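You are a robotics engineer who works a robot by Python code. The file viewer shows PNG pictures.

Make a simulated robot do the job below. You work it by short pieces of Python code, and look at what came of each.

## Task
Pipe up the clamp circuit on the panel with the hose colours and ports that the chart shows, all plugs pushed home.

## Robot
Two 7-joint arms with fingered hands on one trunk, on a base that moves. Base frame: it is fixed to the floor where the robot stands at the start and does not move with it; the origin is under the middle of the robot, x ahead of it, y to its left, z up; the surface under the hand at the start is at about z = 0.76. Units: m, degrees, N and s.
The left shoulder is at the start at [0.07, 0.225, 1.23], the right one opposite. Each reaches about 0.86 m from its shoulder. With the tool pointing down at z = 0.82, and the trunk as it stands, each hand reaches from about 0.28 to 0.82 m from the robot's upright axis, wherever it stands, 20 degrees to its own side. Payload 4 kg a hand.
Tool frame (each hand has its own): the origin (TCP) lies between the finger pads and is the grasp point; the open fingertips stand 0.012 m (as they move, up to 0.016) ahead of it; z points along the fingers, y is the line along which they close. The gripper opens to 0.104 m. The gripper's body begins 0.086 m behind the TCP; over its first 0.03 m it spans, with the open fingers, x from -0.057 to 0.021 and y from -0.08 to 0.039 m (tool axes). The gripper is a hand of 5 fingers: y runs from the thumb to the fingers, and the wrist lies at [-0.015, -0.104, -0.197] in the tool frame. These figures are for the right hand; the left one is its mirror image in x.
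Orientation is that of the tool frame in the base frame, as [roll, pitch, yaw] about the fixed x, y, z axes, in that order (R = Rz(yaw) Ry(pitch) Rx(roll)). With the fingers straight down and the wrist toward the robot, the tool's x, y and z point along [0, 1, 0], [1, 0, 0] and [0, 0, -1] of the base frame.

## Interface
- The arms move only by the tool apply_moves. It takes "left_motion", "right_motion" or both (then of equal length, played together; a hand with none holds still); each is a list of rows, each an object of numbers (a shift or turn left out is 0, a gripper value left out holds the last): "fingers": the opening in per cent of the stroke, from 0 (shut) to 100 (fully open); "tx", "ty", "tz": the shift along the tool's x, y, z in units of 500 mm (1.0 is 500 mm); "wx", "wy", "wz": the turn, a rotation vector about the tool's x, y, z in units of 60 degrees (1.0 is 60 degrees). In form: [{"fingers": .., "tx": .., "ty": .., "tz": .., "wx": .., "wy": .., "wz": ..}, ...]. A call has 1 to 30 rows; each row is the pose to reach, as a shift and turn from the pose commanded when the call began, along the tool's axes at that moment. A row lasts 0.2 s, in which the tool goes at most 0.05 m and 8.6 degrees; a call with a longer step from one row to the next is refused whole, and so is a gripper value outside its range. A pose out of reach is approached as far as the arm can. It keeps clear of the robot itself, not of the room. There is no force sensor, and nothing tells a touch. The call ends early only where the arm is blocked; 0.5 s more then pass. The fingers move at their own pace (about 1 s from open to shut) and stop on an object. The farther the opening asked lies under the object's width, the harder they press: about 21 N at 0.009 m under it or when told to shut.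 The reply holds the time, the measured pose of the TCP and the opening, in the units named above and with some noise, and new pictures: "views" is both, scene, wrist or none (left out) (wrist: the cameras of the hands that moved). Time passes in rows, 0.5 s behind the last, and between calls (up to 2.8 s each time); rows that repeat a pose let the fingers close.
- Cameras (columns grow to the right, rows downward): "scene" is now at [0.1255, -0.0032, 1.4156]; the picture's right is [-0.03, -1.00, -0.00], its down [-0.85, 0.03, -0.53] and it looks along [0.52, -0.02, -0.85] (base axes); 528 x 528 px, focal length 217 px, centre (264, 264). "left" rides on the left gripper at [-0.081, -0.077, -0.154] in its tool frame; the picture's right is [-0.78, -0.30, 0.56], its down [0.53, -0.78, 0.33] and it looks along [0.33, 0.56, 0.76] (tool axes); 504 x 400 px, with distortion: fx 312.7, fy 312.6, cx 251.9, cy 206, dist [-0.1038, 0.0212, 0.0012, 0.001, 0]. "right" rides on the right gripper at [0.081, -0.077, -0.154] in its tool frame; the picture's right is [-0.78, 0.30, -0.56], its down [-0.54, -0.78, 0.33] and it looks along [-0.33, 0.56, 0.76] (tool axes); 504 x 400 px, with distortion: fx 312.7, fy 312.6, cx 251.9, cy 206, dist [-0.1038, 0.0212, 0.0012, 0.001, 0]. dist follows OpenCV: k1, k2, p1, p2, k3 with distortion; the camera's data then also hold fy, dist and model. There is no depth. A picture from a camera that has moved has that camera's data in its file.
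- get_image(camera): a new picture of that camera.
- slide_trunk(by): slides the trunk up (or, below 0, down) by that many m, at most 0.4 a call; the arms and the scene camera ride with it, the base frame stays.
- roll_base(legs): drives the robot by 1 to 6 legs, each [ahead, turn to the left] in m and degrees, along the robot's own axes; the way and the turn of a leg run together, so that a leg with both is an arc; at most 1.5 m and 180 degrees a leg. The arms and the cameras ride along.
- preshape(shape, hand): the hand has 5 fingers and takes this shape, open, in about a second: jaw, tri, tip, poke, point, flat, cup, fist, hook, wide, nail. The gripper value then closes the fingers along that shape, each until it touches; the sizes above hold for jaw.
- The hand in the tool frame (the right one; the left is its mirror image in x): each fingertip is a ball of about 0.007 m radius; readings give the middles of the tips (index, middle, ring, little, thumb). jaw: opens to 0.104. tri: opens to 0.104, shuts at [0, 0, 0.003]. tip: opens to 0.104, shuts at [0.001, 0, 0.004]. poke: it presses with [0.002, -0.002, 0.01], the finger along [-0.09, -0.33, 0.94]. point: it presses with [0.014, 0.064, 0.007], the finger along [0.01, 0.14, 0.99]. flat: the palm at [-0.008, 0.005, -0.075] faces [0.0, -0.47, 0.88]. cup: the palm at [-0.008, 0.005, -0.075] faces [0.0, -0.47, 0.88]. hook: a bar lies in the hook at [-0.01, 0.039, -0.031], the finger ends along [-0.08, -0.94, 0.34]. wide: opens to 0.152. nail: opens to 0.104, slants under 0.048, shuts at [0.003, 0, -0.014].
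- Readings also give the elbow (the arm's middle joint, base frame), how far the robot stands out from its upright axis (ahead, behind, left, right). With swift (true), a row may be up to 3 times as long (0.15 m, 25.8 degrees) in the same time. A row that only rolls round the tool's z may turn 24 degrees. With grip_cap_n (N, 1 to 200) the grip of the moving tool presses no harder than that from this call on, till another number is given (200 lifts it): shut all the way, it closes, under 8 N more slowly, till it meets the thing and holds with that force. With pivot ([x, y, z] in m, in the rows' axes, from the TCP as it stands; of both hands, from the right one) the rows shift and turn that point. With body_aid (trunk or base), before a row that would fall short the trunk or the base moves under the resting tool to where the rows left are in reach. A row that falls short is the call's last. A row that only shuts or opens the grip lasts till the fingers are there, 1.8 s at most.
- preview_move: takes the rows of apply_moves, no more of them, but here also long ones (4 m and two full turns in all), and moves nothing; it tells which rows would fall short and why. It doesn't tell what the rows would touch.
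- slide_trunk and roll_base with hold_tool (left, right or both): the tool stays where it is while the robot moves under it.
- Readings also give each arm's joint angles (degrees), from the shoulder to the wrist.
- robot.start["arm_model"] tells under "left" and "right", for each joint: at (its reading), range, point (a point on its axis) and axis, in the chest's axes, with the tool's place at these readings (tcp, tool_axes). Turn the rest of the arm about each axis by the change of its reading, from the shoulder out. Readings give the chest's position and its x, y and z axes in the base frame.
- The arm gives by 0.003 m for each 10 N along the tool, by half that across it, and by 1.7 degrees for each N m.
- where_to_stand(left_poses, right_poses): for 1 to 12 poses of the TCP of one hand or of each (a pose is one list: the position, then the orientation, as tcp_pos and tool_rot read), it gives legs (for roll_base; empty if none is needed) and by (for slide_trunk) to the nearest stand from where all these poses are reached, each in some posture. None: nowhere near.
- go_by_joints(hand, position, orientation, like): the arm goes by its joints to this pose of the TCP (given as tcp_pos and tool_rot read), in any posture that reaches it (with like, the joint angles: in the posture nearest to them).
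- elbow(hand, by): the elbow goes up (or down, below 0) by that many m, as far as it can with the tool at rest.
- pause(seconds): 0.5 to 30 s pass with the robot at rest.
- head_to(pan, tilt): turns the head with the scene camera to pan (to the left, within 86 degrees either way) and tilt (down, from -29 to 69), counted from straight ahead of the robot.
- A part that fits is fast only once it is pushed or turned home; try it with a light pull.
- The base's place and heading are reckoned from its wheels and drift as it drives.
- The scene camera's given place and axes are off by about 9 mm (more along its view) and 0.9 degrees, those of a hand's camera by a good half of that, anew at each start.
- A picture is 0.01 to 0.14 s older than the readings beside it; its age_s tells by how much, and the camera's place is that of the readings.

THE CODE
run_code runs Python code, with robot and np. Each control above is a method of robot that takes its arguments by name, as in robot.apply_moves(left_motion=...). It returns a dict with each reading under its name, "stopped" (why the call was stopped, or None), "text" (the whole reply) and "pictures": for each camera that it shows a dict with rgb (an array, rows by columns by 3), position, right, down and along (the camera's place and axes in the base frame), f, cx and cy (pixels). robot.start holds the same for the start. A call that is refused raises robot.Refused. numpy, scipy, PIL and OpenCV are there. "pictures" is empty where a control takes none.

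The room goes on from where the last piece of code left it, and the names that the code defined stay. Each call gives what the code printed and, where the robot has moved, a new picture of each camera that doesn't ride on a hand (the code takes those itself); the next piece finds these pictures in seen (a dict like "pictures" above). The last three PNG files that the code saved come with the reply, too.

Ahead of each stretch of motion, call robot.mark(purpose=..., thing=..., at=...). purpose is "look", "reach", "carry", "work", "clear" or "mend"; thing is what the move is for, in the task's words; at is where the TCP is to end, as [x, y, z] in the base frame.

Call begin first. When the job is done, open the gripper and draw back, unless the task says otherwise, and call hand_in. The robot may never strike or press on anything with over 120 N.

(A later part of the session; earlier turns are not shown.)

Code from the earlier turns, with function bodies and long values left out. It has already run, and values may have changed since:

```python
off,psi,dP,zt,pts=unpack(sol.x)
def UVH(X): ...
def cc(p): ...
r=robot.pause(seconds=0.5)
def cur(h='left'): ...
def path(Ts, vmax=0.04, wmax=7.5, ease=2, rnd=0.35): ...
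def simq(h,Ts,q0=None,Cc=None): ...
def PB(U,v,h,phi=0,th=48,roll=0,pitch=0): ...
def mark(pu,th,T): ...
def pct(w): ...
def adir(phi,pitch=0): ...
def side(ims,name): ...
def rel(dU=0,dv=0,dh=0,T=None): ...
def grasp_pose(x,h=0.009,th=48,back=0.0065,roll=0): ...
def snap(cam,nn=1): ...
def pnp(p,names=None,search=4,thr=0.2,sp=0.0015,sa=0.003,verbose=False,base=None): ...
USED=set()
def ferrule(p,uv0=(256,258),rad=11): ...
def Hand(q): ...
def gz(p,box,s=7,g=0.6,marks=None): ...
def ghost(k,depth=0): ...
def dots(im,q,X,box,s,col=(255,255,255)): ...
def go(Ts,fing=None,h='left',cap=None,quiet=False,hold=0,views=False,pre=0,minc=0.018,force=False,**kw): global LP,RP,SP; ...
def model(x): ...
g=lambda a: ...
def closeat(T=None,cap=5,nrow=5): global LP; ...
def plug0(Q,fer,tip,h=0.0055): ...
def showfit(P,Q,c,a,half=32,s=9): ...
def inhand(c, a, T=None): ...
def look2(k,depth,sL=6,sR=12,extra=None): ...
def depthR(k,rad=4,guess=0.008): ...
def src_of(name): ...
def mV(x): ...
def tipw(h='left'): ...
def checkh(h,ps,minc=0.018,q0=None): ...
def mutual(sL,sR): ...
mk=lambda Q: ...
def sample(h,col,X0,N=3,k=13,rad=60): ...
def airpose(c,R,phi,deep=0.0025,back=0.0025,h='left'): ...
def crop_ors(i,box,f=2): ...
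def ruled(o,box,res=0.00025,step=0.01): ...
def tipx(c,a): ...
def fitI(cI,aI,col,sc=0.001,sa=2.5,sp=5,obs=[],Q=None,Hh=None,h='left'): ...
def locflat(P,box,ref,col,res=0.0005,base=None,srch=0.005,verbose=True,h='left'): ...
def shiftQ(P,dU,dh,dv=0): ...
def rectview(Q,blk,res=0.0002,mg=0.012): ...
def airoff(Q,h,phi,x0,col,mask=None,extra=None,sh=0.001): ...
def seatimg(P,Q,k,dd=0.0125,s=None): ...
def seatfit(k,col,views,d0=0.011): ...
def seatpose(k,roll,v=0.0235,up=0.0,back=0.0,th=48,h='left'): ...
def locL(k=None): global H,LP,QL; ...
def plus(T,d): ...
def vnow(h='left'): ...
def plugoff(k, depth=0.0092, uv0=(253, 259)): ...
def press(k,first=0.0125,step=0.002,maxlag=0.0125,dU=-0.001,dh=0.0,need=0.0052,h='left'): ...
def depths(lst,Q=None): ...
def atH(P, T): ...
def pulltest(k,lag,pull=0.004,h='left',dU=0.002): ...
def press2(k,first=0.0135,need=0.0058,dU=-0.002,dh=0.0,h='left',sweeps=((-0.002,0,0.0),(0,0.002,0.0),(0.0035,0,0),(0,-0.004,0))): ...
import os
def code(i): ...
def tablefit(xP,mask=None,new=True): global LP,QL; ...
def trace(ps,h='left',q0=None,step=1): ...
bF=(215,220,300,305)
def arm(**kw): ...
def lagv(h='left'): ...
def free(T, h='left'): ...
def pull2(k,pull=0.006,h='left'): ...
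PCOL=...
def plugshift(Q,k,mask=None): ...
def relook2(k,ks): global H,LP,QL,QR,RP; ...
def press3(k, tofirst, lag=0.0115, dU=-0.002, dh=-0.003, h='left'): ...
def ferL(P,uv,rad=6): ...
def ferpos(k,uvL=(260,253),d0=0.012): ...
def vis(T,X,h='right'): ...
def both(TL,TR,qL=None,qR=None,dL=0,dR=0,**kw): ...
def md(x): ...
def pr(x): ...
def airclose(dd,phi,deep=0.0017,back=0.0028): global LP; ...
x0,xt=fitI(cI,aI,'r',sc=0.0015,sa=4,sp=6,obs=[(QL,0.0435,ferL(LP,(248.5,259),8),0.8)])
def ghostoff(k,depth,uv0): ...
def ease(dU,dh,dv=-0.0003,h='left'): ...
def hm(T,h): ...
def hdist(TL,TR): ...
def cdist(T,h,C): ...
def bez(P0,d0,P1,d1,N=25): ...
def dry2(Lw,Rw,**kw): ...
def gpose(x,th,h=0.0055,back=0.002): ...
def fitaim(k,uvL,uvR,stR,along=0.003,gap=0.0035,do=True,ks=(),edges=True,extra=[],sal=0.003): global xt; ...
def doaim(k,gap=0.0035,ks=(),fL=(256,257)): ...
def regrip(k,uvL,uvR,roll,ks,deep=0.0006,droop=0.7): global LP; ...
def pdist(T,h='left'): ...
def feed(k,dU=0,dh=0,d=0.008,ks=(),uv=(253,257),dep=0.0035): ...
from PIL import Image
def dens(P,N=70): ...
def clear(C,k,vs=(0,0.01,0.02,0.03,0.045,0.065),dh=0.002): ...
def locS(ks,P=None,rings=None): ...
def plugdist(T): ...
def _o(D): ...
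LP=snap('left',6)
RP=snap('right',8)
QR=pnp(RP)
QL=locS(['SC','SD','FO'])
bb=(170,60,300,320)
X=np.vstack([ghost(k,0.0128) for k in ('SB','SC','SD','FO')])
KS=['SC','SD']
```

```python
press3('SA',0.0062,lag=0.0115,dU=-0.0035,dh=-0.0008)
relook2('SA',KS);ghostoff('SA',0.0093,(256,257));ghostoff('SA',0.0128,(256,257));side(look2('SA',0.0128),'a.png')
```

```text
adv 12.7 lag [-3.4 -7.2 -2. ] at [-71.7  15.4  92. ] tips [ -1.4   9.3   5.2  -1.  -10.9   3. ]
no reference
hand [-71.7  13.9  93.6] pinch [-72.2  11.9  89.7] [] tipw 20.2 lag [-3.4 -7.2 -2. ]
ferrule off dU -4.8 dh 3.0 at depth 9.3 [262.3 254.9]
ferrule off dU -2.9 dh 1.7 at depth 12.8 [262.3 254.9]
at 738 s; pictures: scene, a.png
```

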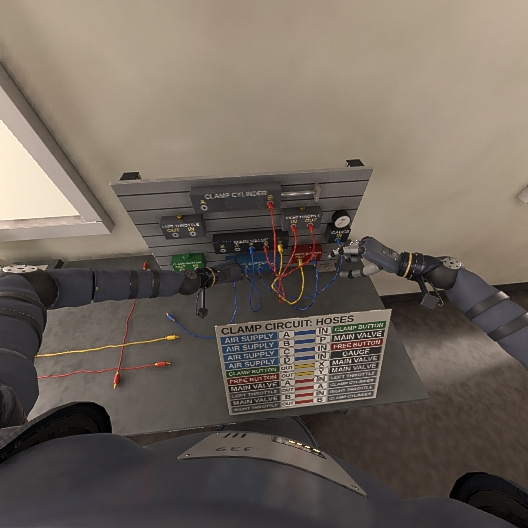

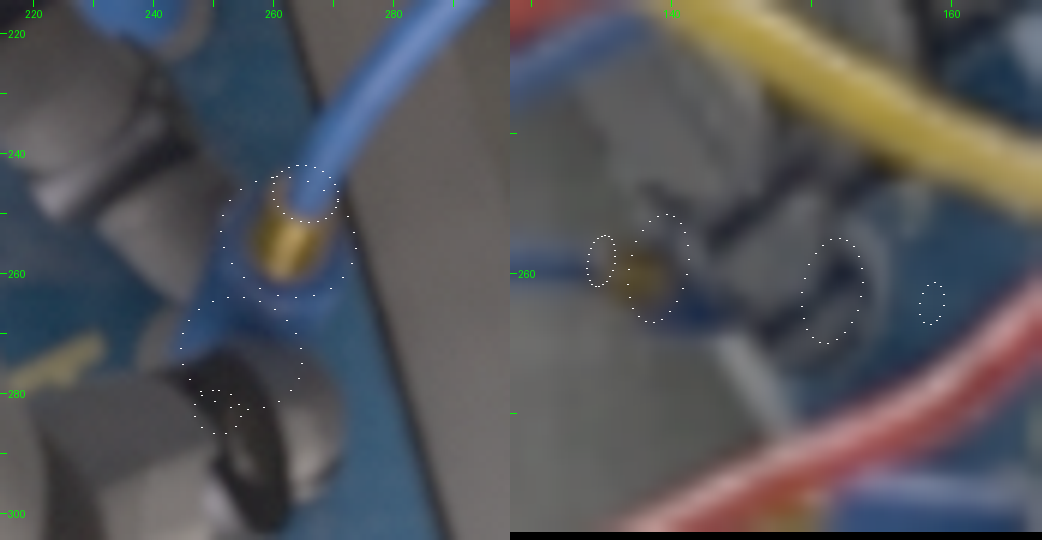

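```python
pull2('SA',0.007);relook2('SA',KS);ghostoff('SA',0.0128,(258,256));print(depthR('SA',rad=3,guess=0.013))
side(look2('SA',0.0128),'a.png')
SP=snap('scene',8);QS=cc(SP)
side([gz(SP,(150,295,230,350),s=10),gz(RP,(5,195,75,245),s=10)],'b.png');os.remove('t.png')
```

```text
came back 1.5 lag [ 0.   5.5 -1. ] tips [ -0.6  10.    5.1   0.9 -11.6   2.5]
cam 1 [ 0.3 -0.6 -0.1] [0.17 0.07 0.04] res 0.1
hand [-72.5  17.8  93.4] pinch [-73.1  15.1  90.8] [] tipw 21.6 lag [ 0.   5.5 -1. ]
ferrule off dU -3.4 dh 1.8 at depth 12.8 [260.3 258.3]
(array([137.1, 257.9]), (np.float64(14.1), np.float64(0.91)))
at 739 s; pictures: scene, a.png, b.png
```

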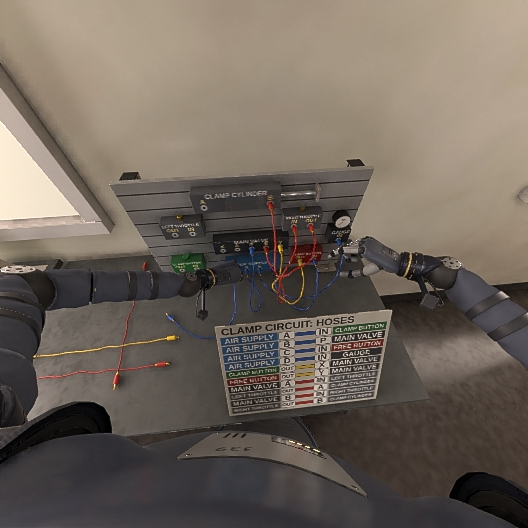

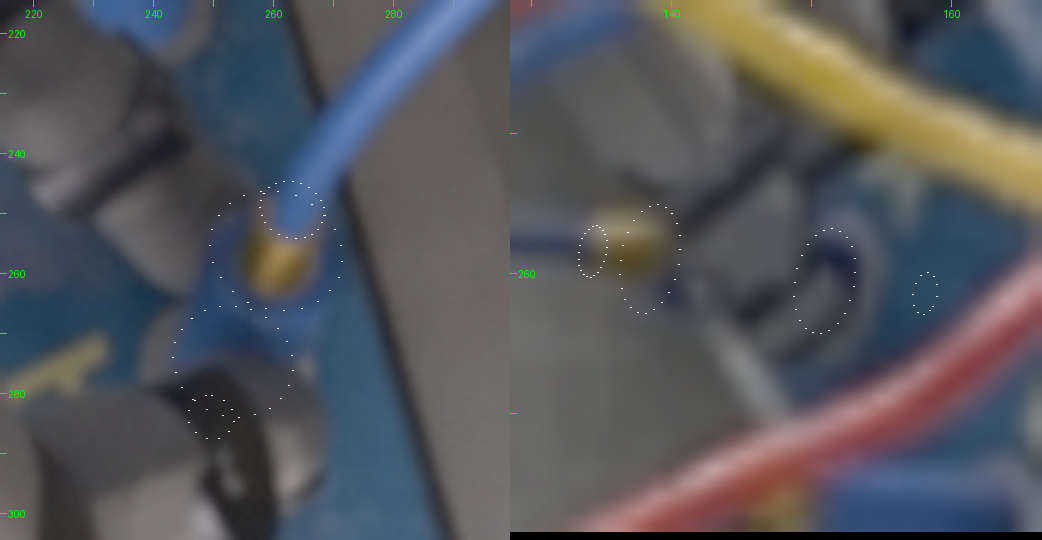

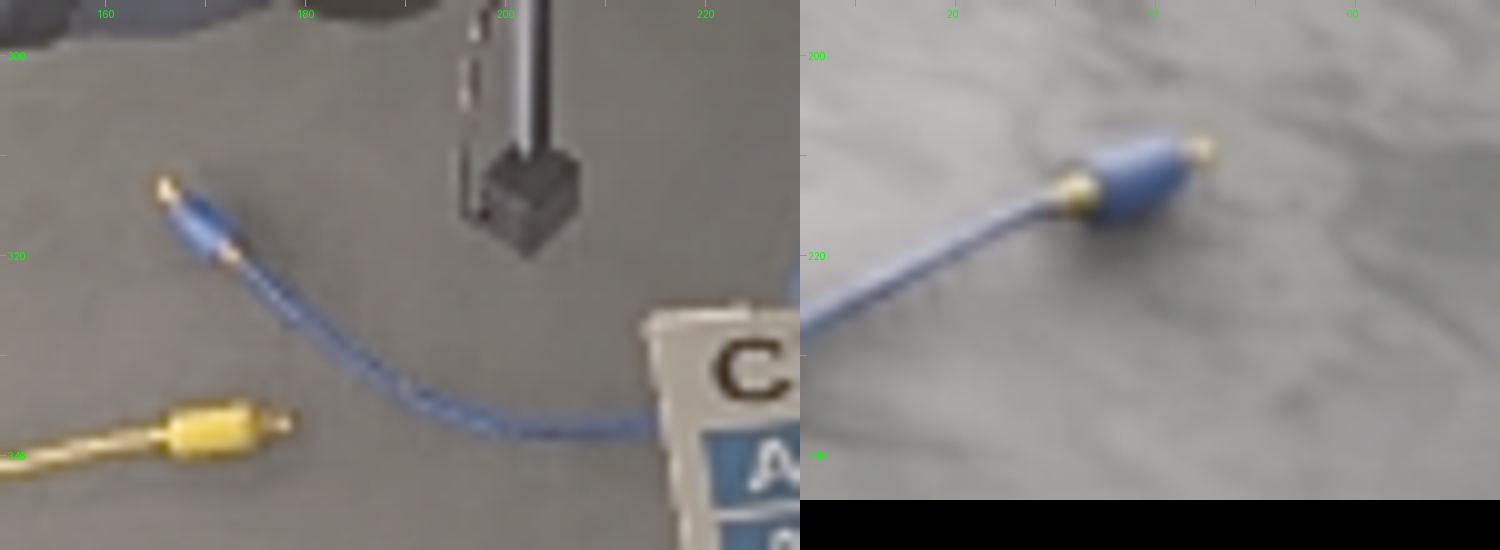

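```python
USED.add('SA');PCOL['SA']='b'
xP,L_=plug0(QS,(172.5,319.8),(165,312.3));print(xP,L_,plug0(QR,(32,213.5),(46,208.8)))
Tg=grasp_pose(xP,h=0.0058,back=0.0055);Th=rel(0,0,0.04,Tg)
way=[rel(-0.004,0.014,0.03),PB(-0.13,0.06,0.13,5,48,3,-3),PB(-0.25,0.11,0.095,32,48,0),Th]
ps=path([cur()]+way+[Tg],vmax=0.035);s=trace(ps);q0=s[-1][0];print([pdist(T) for T in ps])
Uk,_,hk=UVH(pts['KI'])
way2=[rel(0.003,-0.002,0.025,Tg),PB(-0.275,0.105,0.075,28,48,1),PB(-0.222,0.062,0.112,5,48,4,-2),PB(Uk,0.047,hk+0.004,0,48,5,-3)]
ps=path([Tg]+way2+[PB(Uk,0.014,hk+0.004,0,48,5,-3)],vmax=0.025);s=trace(ps,q0=q0);print([pdist(T) for T in ps])
```

```text
[-0.3173  0.1251 44.5874] 0.04614547388251923 (array([-0.3177,  0.1257, 46.1958]), np.float64(0.04486445232984544))
0 [-75  22 103] True [  60   50 -104   95  -27  -18   48] [10.9  5.3] 103
1 [-86  33 118] True [  63   53 -107  100  -25  -20   46] [9.7 6.5] 104
2 [-113   50  126] True [  64   58 -108  106  -24  -24   45] [9.4 8.4] 106
3 [-144   65  125] True [  62   62 -108  110  -25  -30   46] [ 9.6 10.2] 107
4 [-174   78  117] True [  58   64 -108  113  -27  -37   47] [ 9.8 11.9] 109
5 [-204   91  108] True [  55   66 -108  114  -28  -44   50] [10.  13.4] 111
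6 [-233  103   99] True [  51   67 -108  115  -30  -51   53] [10.4 14.8] 113
7 [-262  113   84] True [  48   67 -108  114  -31  -56   57] [11.1 15.8] 116
8 [-288  121   65] True [  45   66 -108  111  -32  -59   62] [12.1 16.5] 119
9 [-308  127   39] True [  42   64 -108  106  -33  -61   67] [13.1 17. ] 122
10 [-313  129   17] True [  40   62 -108  102  -35  -62   70] [13.7 17.1] 124
11 [-313  129    6] True [  39   60 -108  100  -35  -61   71] [14.  17.1] 125
[('S', 13), ('S', 25), ('M', 41), ('M', 56), ('K', 69), ('K', 79), ('K', 90), ('K', 99), ('K', 105), ('K', 111), ('K', 114), ('K', 116)]
0 [-312  128   14] True [  40   61 -108  101  -35  -61   70] [13.8 17. ] 124
1 [-308  125   29] True [  42   63 -108  104  -35  -60   68] [13.5 16.8] 123
2 [-296  118   48] True [  44   66 -108  107  -36  -56   66] [13.8 16.3] 123
3 [-282  109   65] True [  47   68 -109  109  -39  -50   64] [14.5 15.5] 122
4 [-267   98   80] True [  50   70 -109  109  -42  -42   63] [15.4 14.4] 121
5 [-251   85   92] True [  52   71 -108  108  -46  -33   65] [16.5 12.9] 120
6 [-234   72  103] True [  54   71 -106  106  -52  -23   69] [17.6 11.2] 117
7 [-218   57  113] True [  54   71 -101  103  -63  -14   77] [18.3  9.3] 114
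8 [-207   38  119] True [ 48  69 -91  99 -81  -6  93] [19.3  6.9] 108
9 [-205   22  121] True [  52   68  -94   96 -102   -5  116] [19.9  5.3] 108
10 [-204   14  121] True [  57   67  -98   94 -106   -6  122] [20.2  4.5] 110
[('K', 113), ('K', 109), ('K', 103), ('K', 96), ('K', 86), ('K', 75), ('K', 63), ('K', 49), ('K', 29), ('K', 13), ('K', 5)]
at 739 s; pictures: none, as the robot has not moved
```

```python
for roll in (-15,-8,0,8,15,22):
    way2=[rel(0.003,-0.002,0.025,Tg),PB(-0.275,0.105,0.075,28,48,roll*0.3),PB(-0.222,0.062,0.112,5,48,roll*0.85,-2),PB(Uk,0.047,hk+0.004,0,48,roll,-3)]
    ps=path([Tg]+way2,vmax=0.025)+[PB(Uk,v_,hk+0.004,0,48,roll,-3) for v_ in (0.035,0.025,0.016)];s=simq('left',ps,q0)
    print(roll,[np.round(x[0]).astype(int).tolist() for x in (s[-4],s[-1])],np.round(s[-1][2],3),round(s[-1][3]),pdist(ps[-1]),all(x[1] for x in s))
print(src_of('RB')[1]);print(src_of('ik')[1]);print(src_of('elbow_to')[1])
```

```text
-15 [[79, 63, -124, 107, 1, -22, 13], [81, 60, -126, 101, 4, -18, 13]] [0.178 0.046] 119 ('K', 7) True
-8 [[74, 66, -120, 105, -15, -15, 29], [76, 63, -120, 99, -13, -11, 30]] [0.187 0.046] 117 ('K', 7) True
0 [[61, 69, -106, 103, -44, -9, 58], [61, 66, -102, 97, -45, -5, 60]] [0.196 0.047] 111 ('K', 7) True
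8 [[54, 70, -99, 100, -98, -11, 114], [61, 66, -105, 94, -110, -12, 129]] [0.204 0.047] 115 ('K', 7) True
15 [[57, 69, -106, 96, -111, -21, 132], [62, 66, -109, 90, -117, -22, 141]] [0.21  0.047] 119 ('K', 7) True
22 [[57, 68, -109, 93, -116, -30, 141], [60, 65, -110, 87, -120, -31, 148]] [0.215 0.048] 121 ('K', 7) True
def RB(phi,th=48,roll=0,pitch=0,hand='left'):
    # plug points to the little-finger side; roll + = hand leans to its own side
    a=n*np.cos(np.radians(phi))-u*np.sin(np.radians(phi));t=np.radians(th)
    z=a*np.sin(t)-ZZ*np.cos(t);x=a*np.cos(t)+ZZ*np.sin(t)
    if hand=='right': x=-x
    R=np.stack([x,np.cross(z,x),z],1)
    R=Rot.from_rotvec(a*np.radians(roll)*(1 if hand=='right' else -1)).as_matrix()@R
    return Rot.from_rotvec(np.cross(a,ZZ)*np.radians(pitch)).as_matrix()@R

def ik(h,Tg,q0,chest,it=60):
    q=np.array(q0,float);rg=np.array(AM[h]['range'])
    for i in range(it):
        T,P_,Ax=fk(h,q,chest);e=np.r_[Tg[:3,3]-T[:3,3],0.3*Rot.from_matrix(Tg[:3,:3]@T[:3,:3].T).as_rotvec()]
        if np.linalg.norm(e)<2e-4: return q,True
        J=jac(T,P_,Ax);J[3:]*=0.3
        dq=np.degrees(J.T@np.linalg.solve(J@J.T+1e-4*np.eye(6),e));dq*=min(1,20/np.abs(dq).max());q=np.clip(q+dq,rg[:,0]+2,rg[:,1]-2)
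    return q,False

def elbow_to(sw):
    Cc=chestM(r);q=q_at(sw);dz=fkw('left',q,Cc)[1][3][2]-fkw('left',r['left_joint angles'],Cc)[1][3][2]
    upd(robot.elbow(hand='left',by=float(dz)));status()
at 739 s; pictures: none, as the robot has not moved
```

```python
mark('clear','let go of the plug in AIR SUPPLY A',way[0])
mark('reach','other plug of the blue hose',Tg)
go([free(T) for T in way],fing=pct(0.022),pre=2,views=True,cap=5,vmax=0.035)
x1,i1=tablefit(xP)
RP=snap('right',8);QR=pnp(RP);print([(k,depthR(k,rad=3,guess=0.013)) for k in ('SA','SB','SC','SD')])
bb=(125,240,205,335);X=np.vstack([ghost(k,0.0128) for k in ('SA','SB','SC','SD')])
side([i1,dots(gz(RP,bb,s=8),QR,X,bb,8)],'a.png');os.remove('t.png')
```

```text
t 743.2 left UVH [-314.2  127.5   46.6] q [  44   66 -109  108  -33  -61   67] sw 124 clr [13.2 16.9] grip 0.0236 hs 0.537 
   err [-0.8  3.9 -0.1] tips [  0.1  17.7   3.9  -0.3 -18.7   3. ]
fit [-0.315   0.1232 45.4555] sd [0.0002 0.0002 0.5821] rms 0.16 inhand [  1.    2.9 -39.3]
[('SA', (array([136.9, 259.1]), (np.float64(13.6), np.float64(0.06)))), ('SB', (array([145.9, 276.6]), (np.float64(10.0), np.float64(1.17)))), ('SC', (array([161.1, 299.3]), (np.float64(15.2), np.float64(0.04)))), ('SD', (array([175.7, 323.6]), (np.float64(15.3), np.float64(0.15))))]
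at 743 s; pictures: scene, a.png
```

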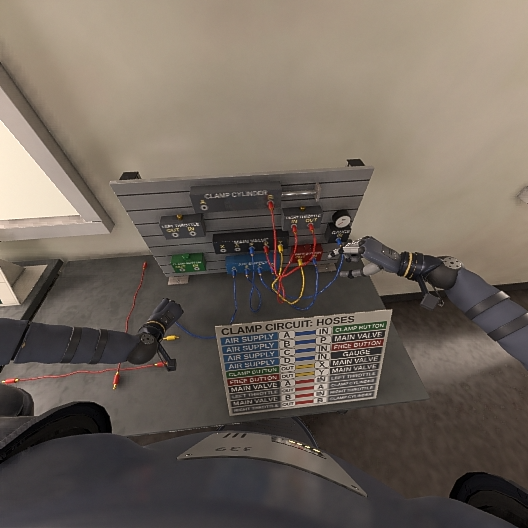

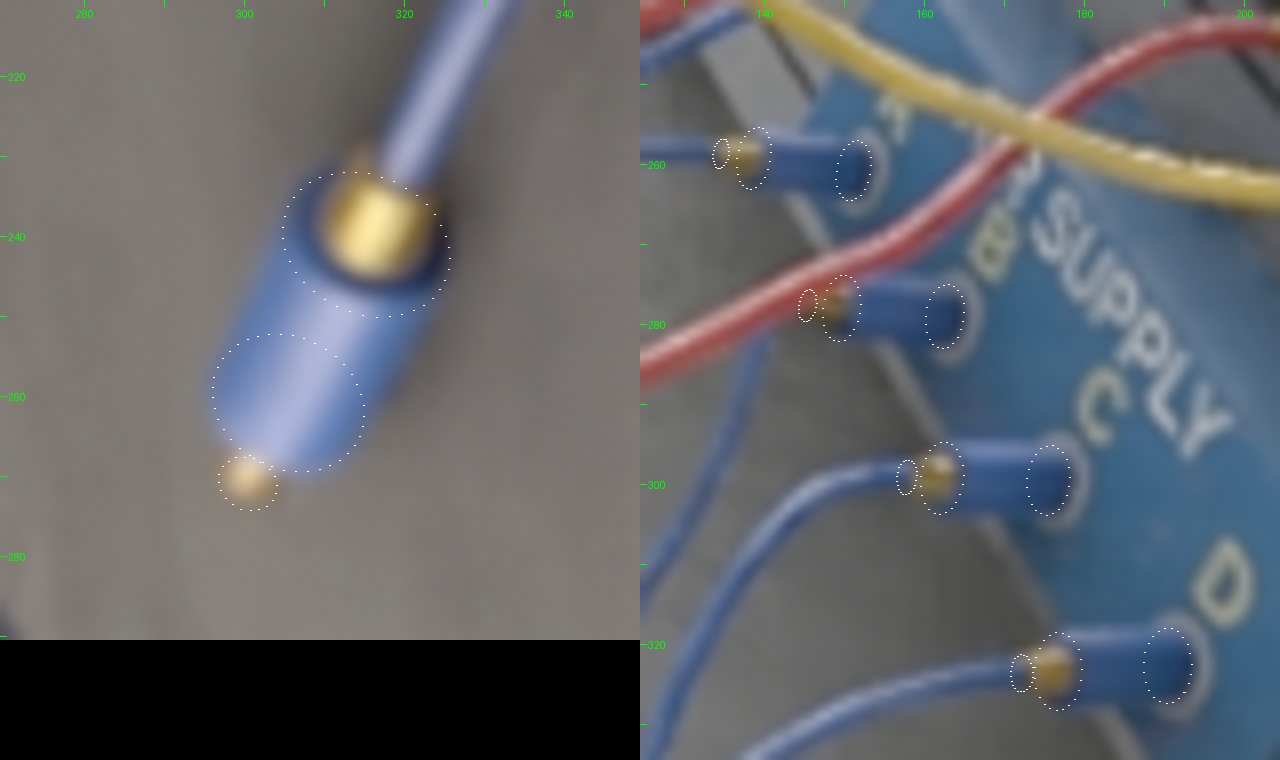

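```python
x1[:2]=x1[:2]*0.8+xP[:2]*0.2
Tg=grasp_pose(x1,h=0.006,back=0.0055)
go([free(rel(0,0,0.02,Tg)),free(Tg)],views=True,vmax=0.015,minc=0.012)
LP=snap('left',2);QL=cc(LP);c,a,d=model(x1);print(inhand(c,a),ferrule(LP,(255,259),7),np.round(lagv()*1000,1))
showfit(LP,QL,c,a,half=45,s=7).save('a.png')
```

```text
t 744.6 left UVH [-312.2  126.     8.4] q [  40   60 -108  100  -33  -62   70] sw 123 clr [13.6 16.8] grip 0.0234 hs 0.537 
   err [ 0.2 -0.3  1.1] tips [  0.1  17.7   3.9  -0.3 -18.7   3. ]
[ 1.5 -0.1 -1.1] (array([256.5998, 257.4392]), np.float64(113.95506161362403)) [ 0.6  1.6 -2.5]
at 745 s; pictures: scene, a.png
```

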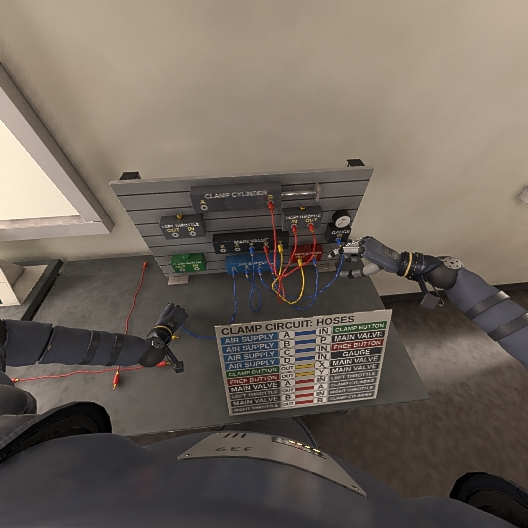

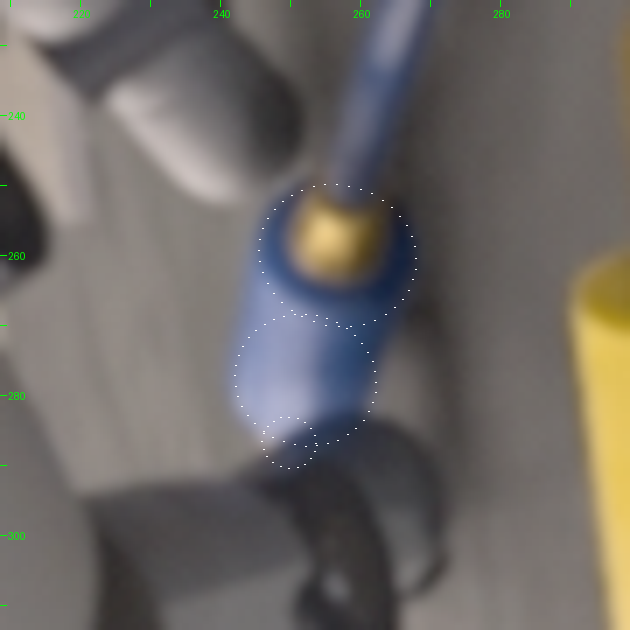

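```python
closeat(plus(rel(0,0,-0.0002),-adir(x1[2])*0.001),cap=5,nrow=5);t_grip=r['time'];print(tipw(),np.round(lagv()*1000,1),ferrule(LP,(255,259),7))
gz(LP,bF,s=7).save('a.png');os.remove('t.png')
roll=14
way2=[rel(0.003,-0.002,0.025),PB(-0.275,0.105,0.075,28,48,7),PB(-0.222,0.062,0.112,5,48,roll-1,-2),PB(Uk,0.047,hk+0.004,0,48,roll,-3)]
ps=path([cur()]+way2,vmax=0.025,wmax=6);s=trace(ps);print([pdist(T) for T in ps])
```

```text
t 746.1 left UVH [-309.7  125.5    8.8] q [  40   60 -108  100  -34  -62   71] sw 123 clr [13.6 16.7] grip 0.0057 hs 0.537 
tips [ -0.3  12.1   5.5   0.3 -11.7   3.2]
23.8 [-1.2  2.8 -3. ] (array([256.4393, 253.6113]), np.float64(104.76447816947076))
0 [-308  125   17] True [  41   60 -108  101  -33  -63   69] [13.2 16.7] 122
1 [-304  122   32] True [  42   62 -108  104  -34  -62   68] [13.  16.6] 122
2 [-294  116   50] True [  44   65 -108  107  -38  -57   69] [13.5 16.3] 123
3 [-285  110   62] True [  45   68 -108  107  -44  -52   71] [14.4 15.9] 124
4 [-274  104   74] True [  46   70 -108  107  -50  -46   74] [15.3 15.3] 124
5 [-262   94   84] True [  48   71 -108  107  -56  -40   78] [16.2 14.3] 124
6 [-249   84   93] True [  49   71 -106  105  -64  -33   84] [17.2 13. ] 122
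7 [-236   73  102] True [  51   72 -105  103  -75  -27   94] [18.1 11.6] 121
8 [-221   61  112] True [  53   71 -104  100  -91  -22  110] [18.7  9.9] 119
9 [-210   52  118] True [  56   70 -106   98 -104  -20  123] [18.9  8.5] 118
10 [-204   47  121] True [  59   69 -108   97 -110  -20  130] [19.1  7.8] 118
[('K', 109), ('K', 106), ('K', 103), ('K', 99), ('K', 94), ('K', 86), ('K', 74), ('K', 64), ('K', 53), ('K', 43), ('K', 38)]
at 746 s; pictures: scene, a.png
```

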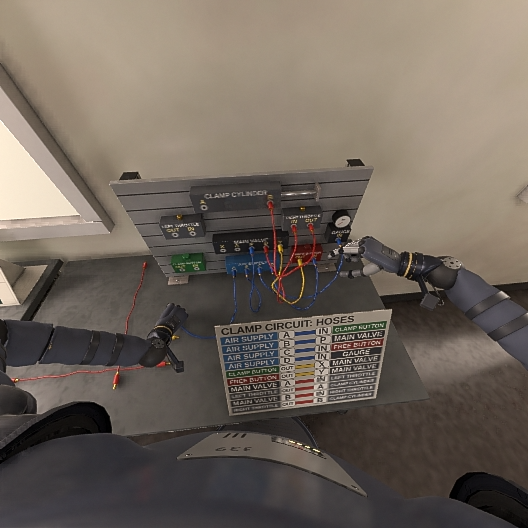

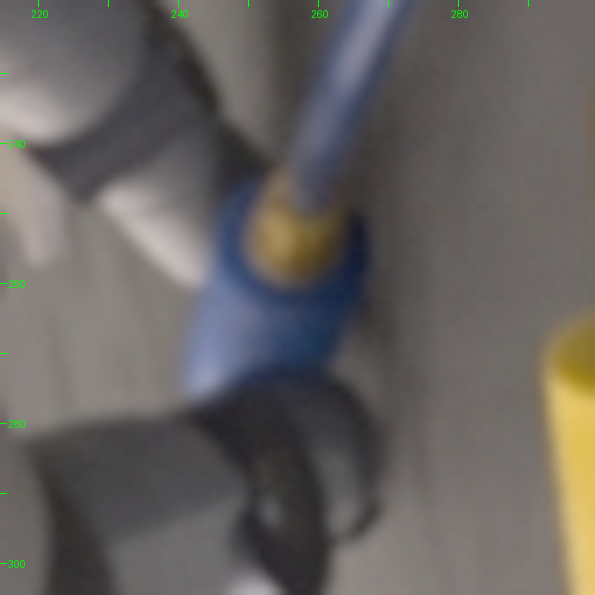

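```python
mark('carry','blue hose plug to CLAMP BUTTON IN',way2[-1])
go([free(T) for T in way2],views=True,vmax=0.025,wmax=6);print(tipw(),r['time']-t_grip)
KS=['SA','SB','SC']
relook2('KI',KS)
side(look2('KI',-0.015),'a.png');print(ferrule(LP,(258,256),8))
side([Image.fromarray(g(LP['rgb'])).resize((756,600)),Image.fromarray(g(RP['rgb'])).resize((756,600))],'b.png')
```

```text
t 749.3 left UVH [-204.    43.5  121.8] q [  60   69 -109   96 -110  -20  131] sw 119 clr [19.3  7.6] grip 0.0066 hs 0.538 
   err [-0.8 -0.7 -1.9] tips [ -1.3  10.7   5.2   0.3 -11.7   3.2]
22.4 3.199999999999932
hand [-203.8   44.   121.3] pinch [-203.5   41.4  118. ] ['MA', 'KO'] tipw 22.4 lag [-1.   1.6 -1.9]
(array([259.5374, 252.1354]), np.float64(94.91640615185035))
at 749 s; pictures: scene, a.png, b.png
```

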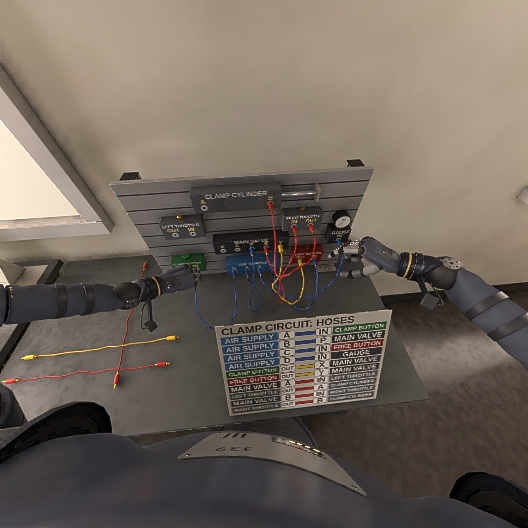

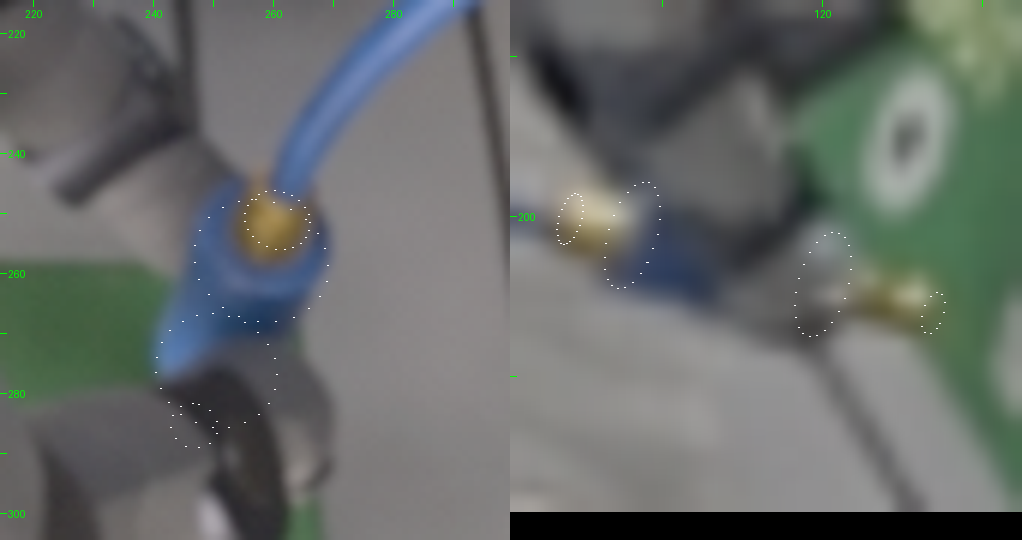

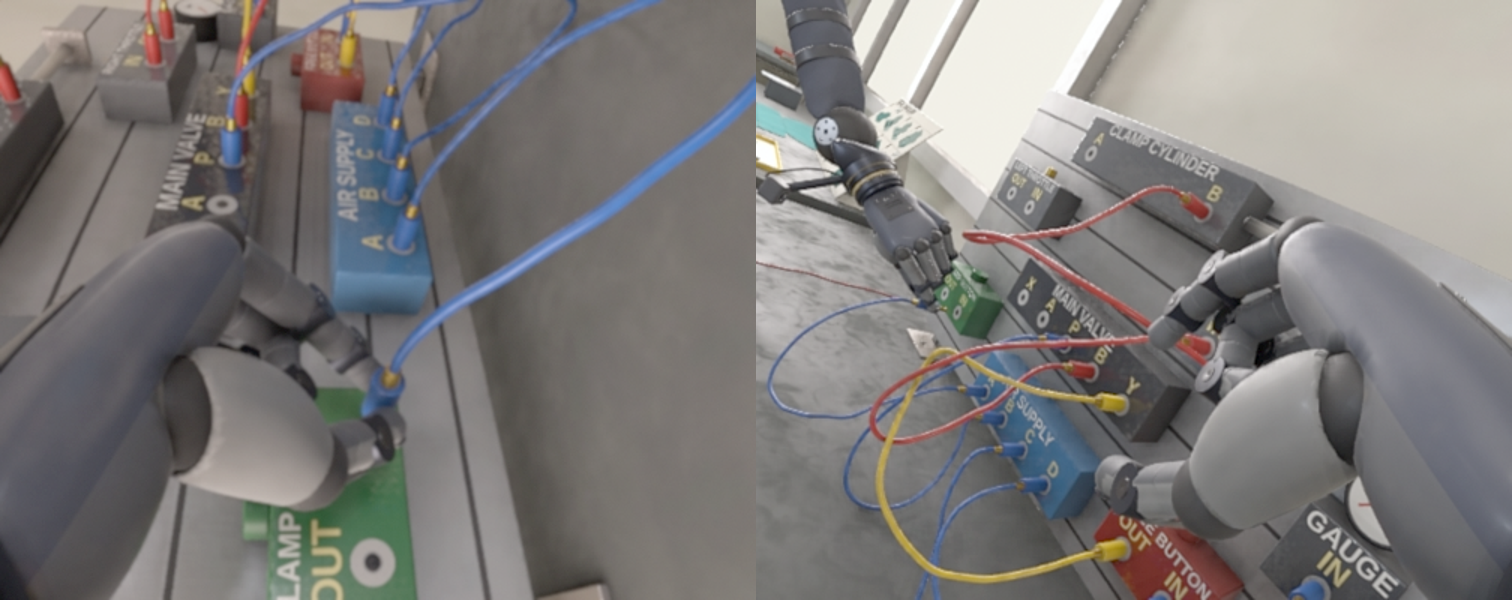

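```python
fitaim('KI',(259.5,252.1),(106,200.3),(124.3,205),along=0.002,do=True,ks=KS)
```

```text
points [-203.6   15.3  118.1] [0.5 1.7] [-0.4  0.1  0.1  1.  -0.2 -0.1 -0.1 -0.3 -1.   0.4  0.5]
edges  [-203.2   15.   116.7] [1.4 0.5] [ 0.4 -2.   0.4  1.9 -0.4  1.8  0.7 -0.8 -0.9 -0.1  0.4]
inhand [-0.8  0.5 -1.1] port [-204.4    0.   116.7]
t 750.5 left UVH [-205.3   32.2  121.2] q [  64   67 -112   93 -116  -20  140] sw 120 clr [20.4  6.1] grip 0.0066 hs 0.538 
   err [ 0.2  0.4 -0.5] tips [ -1.3  10.7   5.2   0.3 -11.7   3.2]
hand [-205.    32.3  121. ] pinch [-204.7   29.8  117.5] ['MA', 'KO'] tipw 22.4 lag [-1.2  1.3 -1.4]
ferrule off dU 0.0 dh -0.2 at depth -3.5 [259.5 251.9]
4.399999999999977
at 750 s; pictures: scene, b.png, a.png
```

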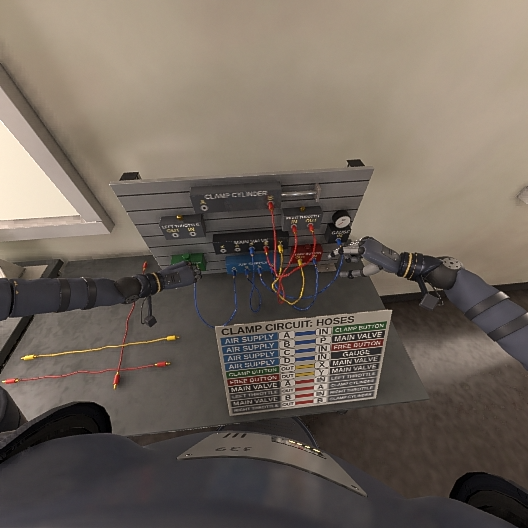

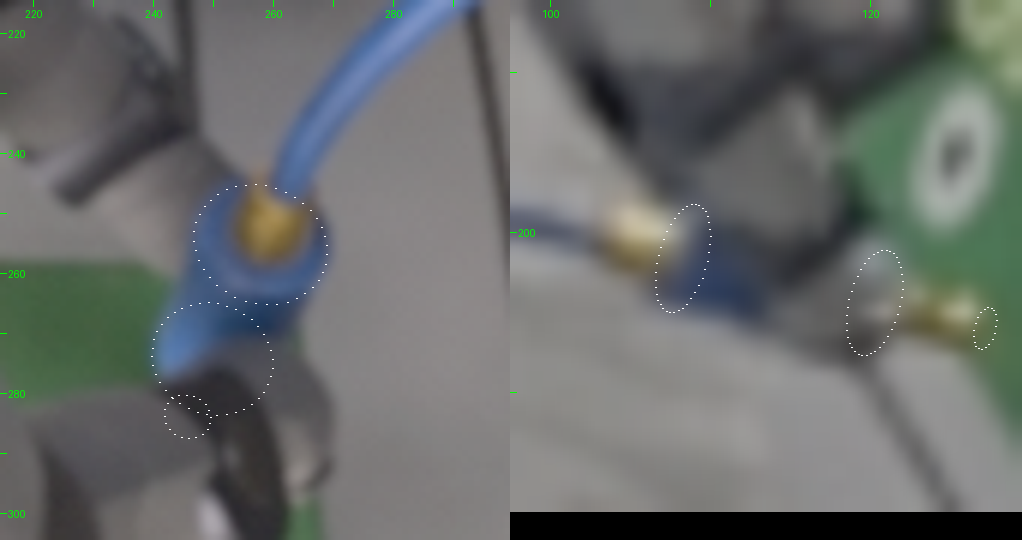

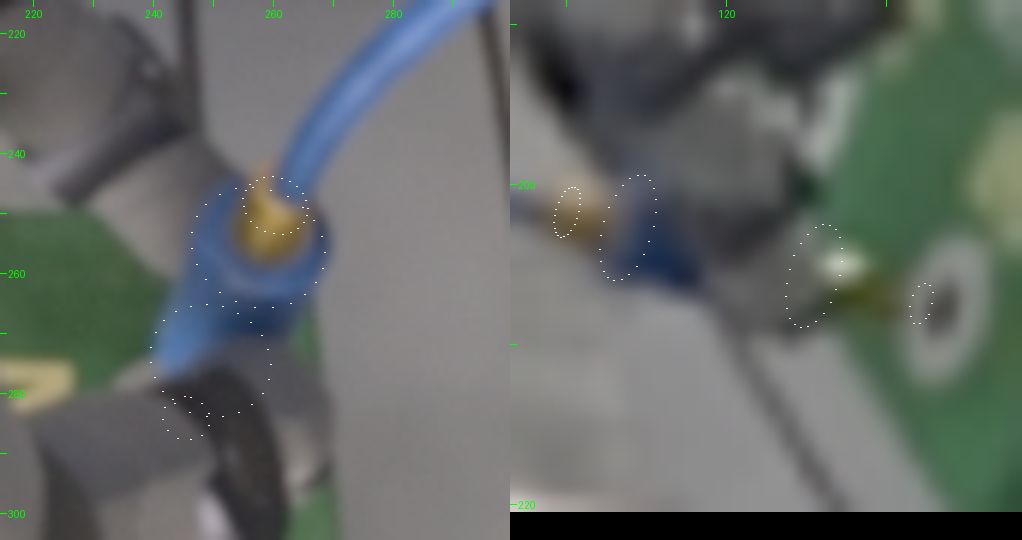

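```python
o=feed('KI',-0.0002,0.0,d=0.009,ks=KS,uv=(259,252))
```

```text
t 751.8 left UVH [-205.3   23.4  121.4] q [  65   66 -113   92 -118  -20  142] sw 120 clr [20.8  5.3] grip 0.0067 hs 0.538 
   err [0.2 0.3 0.2] tips [ -1.3  10.7   5.2  -1.  -12.1   3.3]
hand [-205.5   23.5  121. ] pinch [-205.2   21.4  117.1] ['MA', 'KO'] tipw 22.8 lag [-1.4  1.  -1.6]
ferrule off dU -1.4 dh -0.7 at depth 3.5 [261.1 251.7]
at 752 s; pictures: scene, a.png
```

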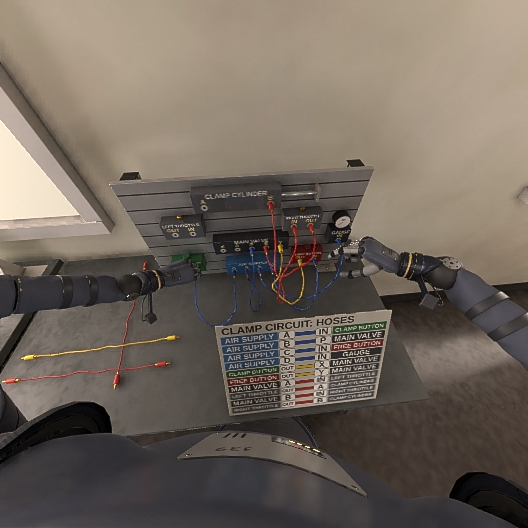

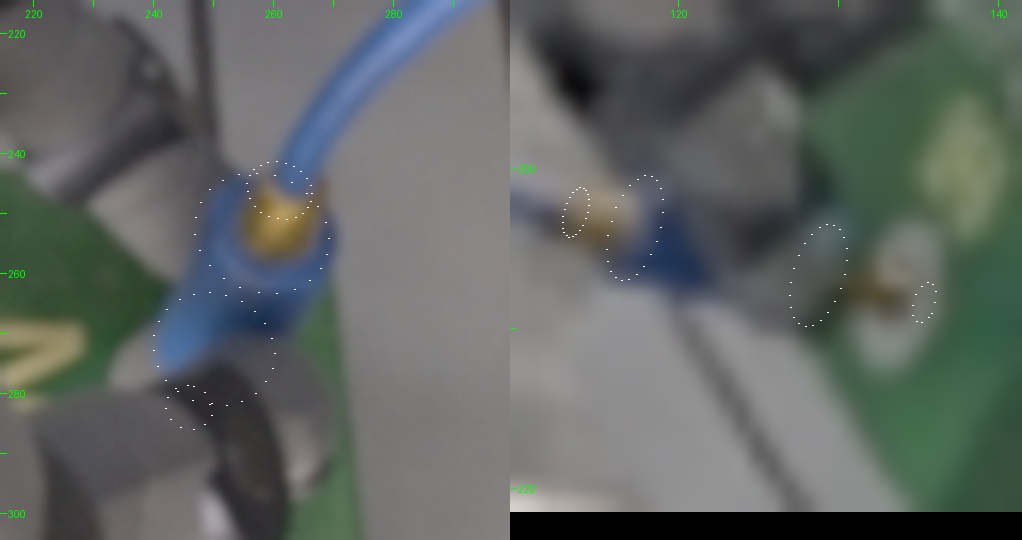

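```python
press3('KI',0.0056,lag=0.0115,dU=-0.0033,dh=-0.001)
relook2('KI',KS);ghostoff('KI',0.0093,(258,252));ghostoff('KI',0.0128,(258,252));print(depthR('KI',rad=3,guess=0.012),pdist(cur()));side(look2('KI',0.0128),'a.png')
```

```text
adv 13.0 lag [-4.6 -5.1 -2.9] at [-205.4   10.4  121.6] tips [-1.2 10.3  4.4 -1.8 -9.7  3.6]
hand [-205.7   11.   122. ] pinch [-204.5    9.4  118.3] ['MA', 'KO'] tipw 20.0 lag [-4.6 -5.1 -2.9]
ferrule off dU -3.9 dh 1.0 at depth 9.3 [263.1 248.5]
ferrule off dU -1.7 dh 0.0 at depth 12.8 [263.1 248.5]
(array([120.5, 205.4]), (np.float64(13.7), np.float64(0.45))) ('K', 1)
at 753 s; pictures: scene, a.png
```

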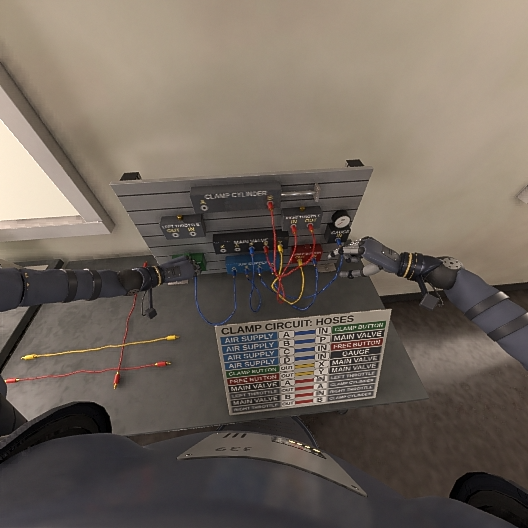

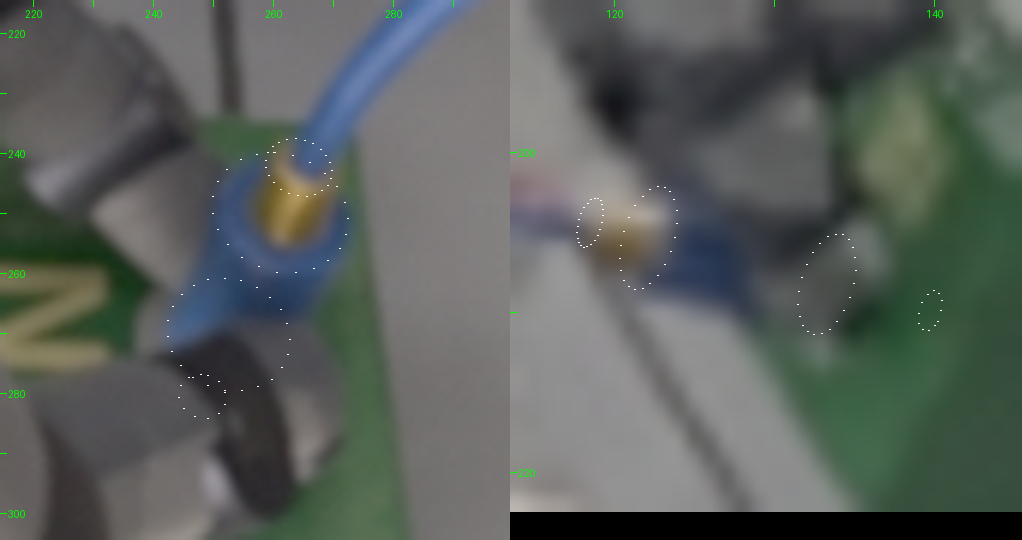

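```python
pull2('KI',0.007);relook2('KI',KS);ghostoff('KI',0.0128,(260,251));print(depthR('KI',rad=3,guess=0.013))
SP=snap('scene',8);QS=cc(SP)
gz(SP,(0,290,250,400),s=7).save('b.png');gz(SP,(0,340,60,395),s=14).save('a.png');os.remove('t.png')
```

```text
came back 3.0 lag [-1.   3.9 -0.3] tips [ -1.2  10.3   4.4   0.2 -12.4   2.8]
hand [-205.1   14.   122.6] pinch [-205.4   11.9  119.5] ['MA', 'KO'] tipw 22.7 lag [-1.   3.9 -0.3]
ferrule off dU -2.4 dh 1.1 at depth 12.8 [261.1 253.6]
(array([119.7, 203.8]), (np.float64(13.0), np.float64(0.4)))
at 755 s; pictures: scene, b.png, a.png
```

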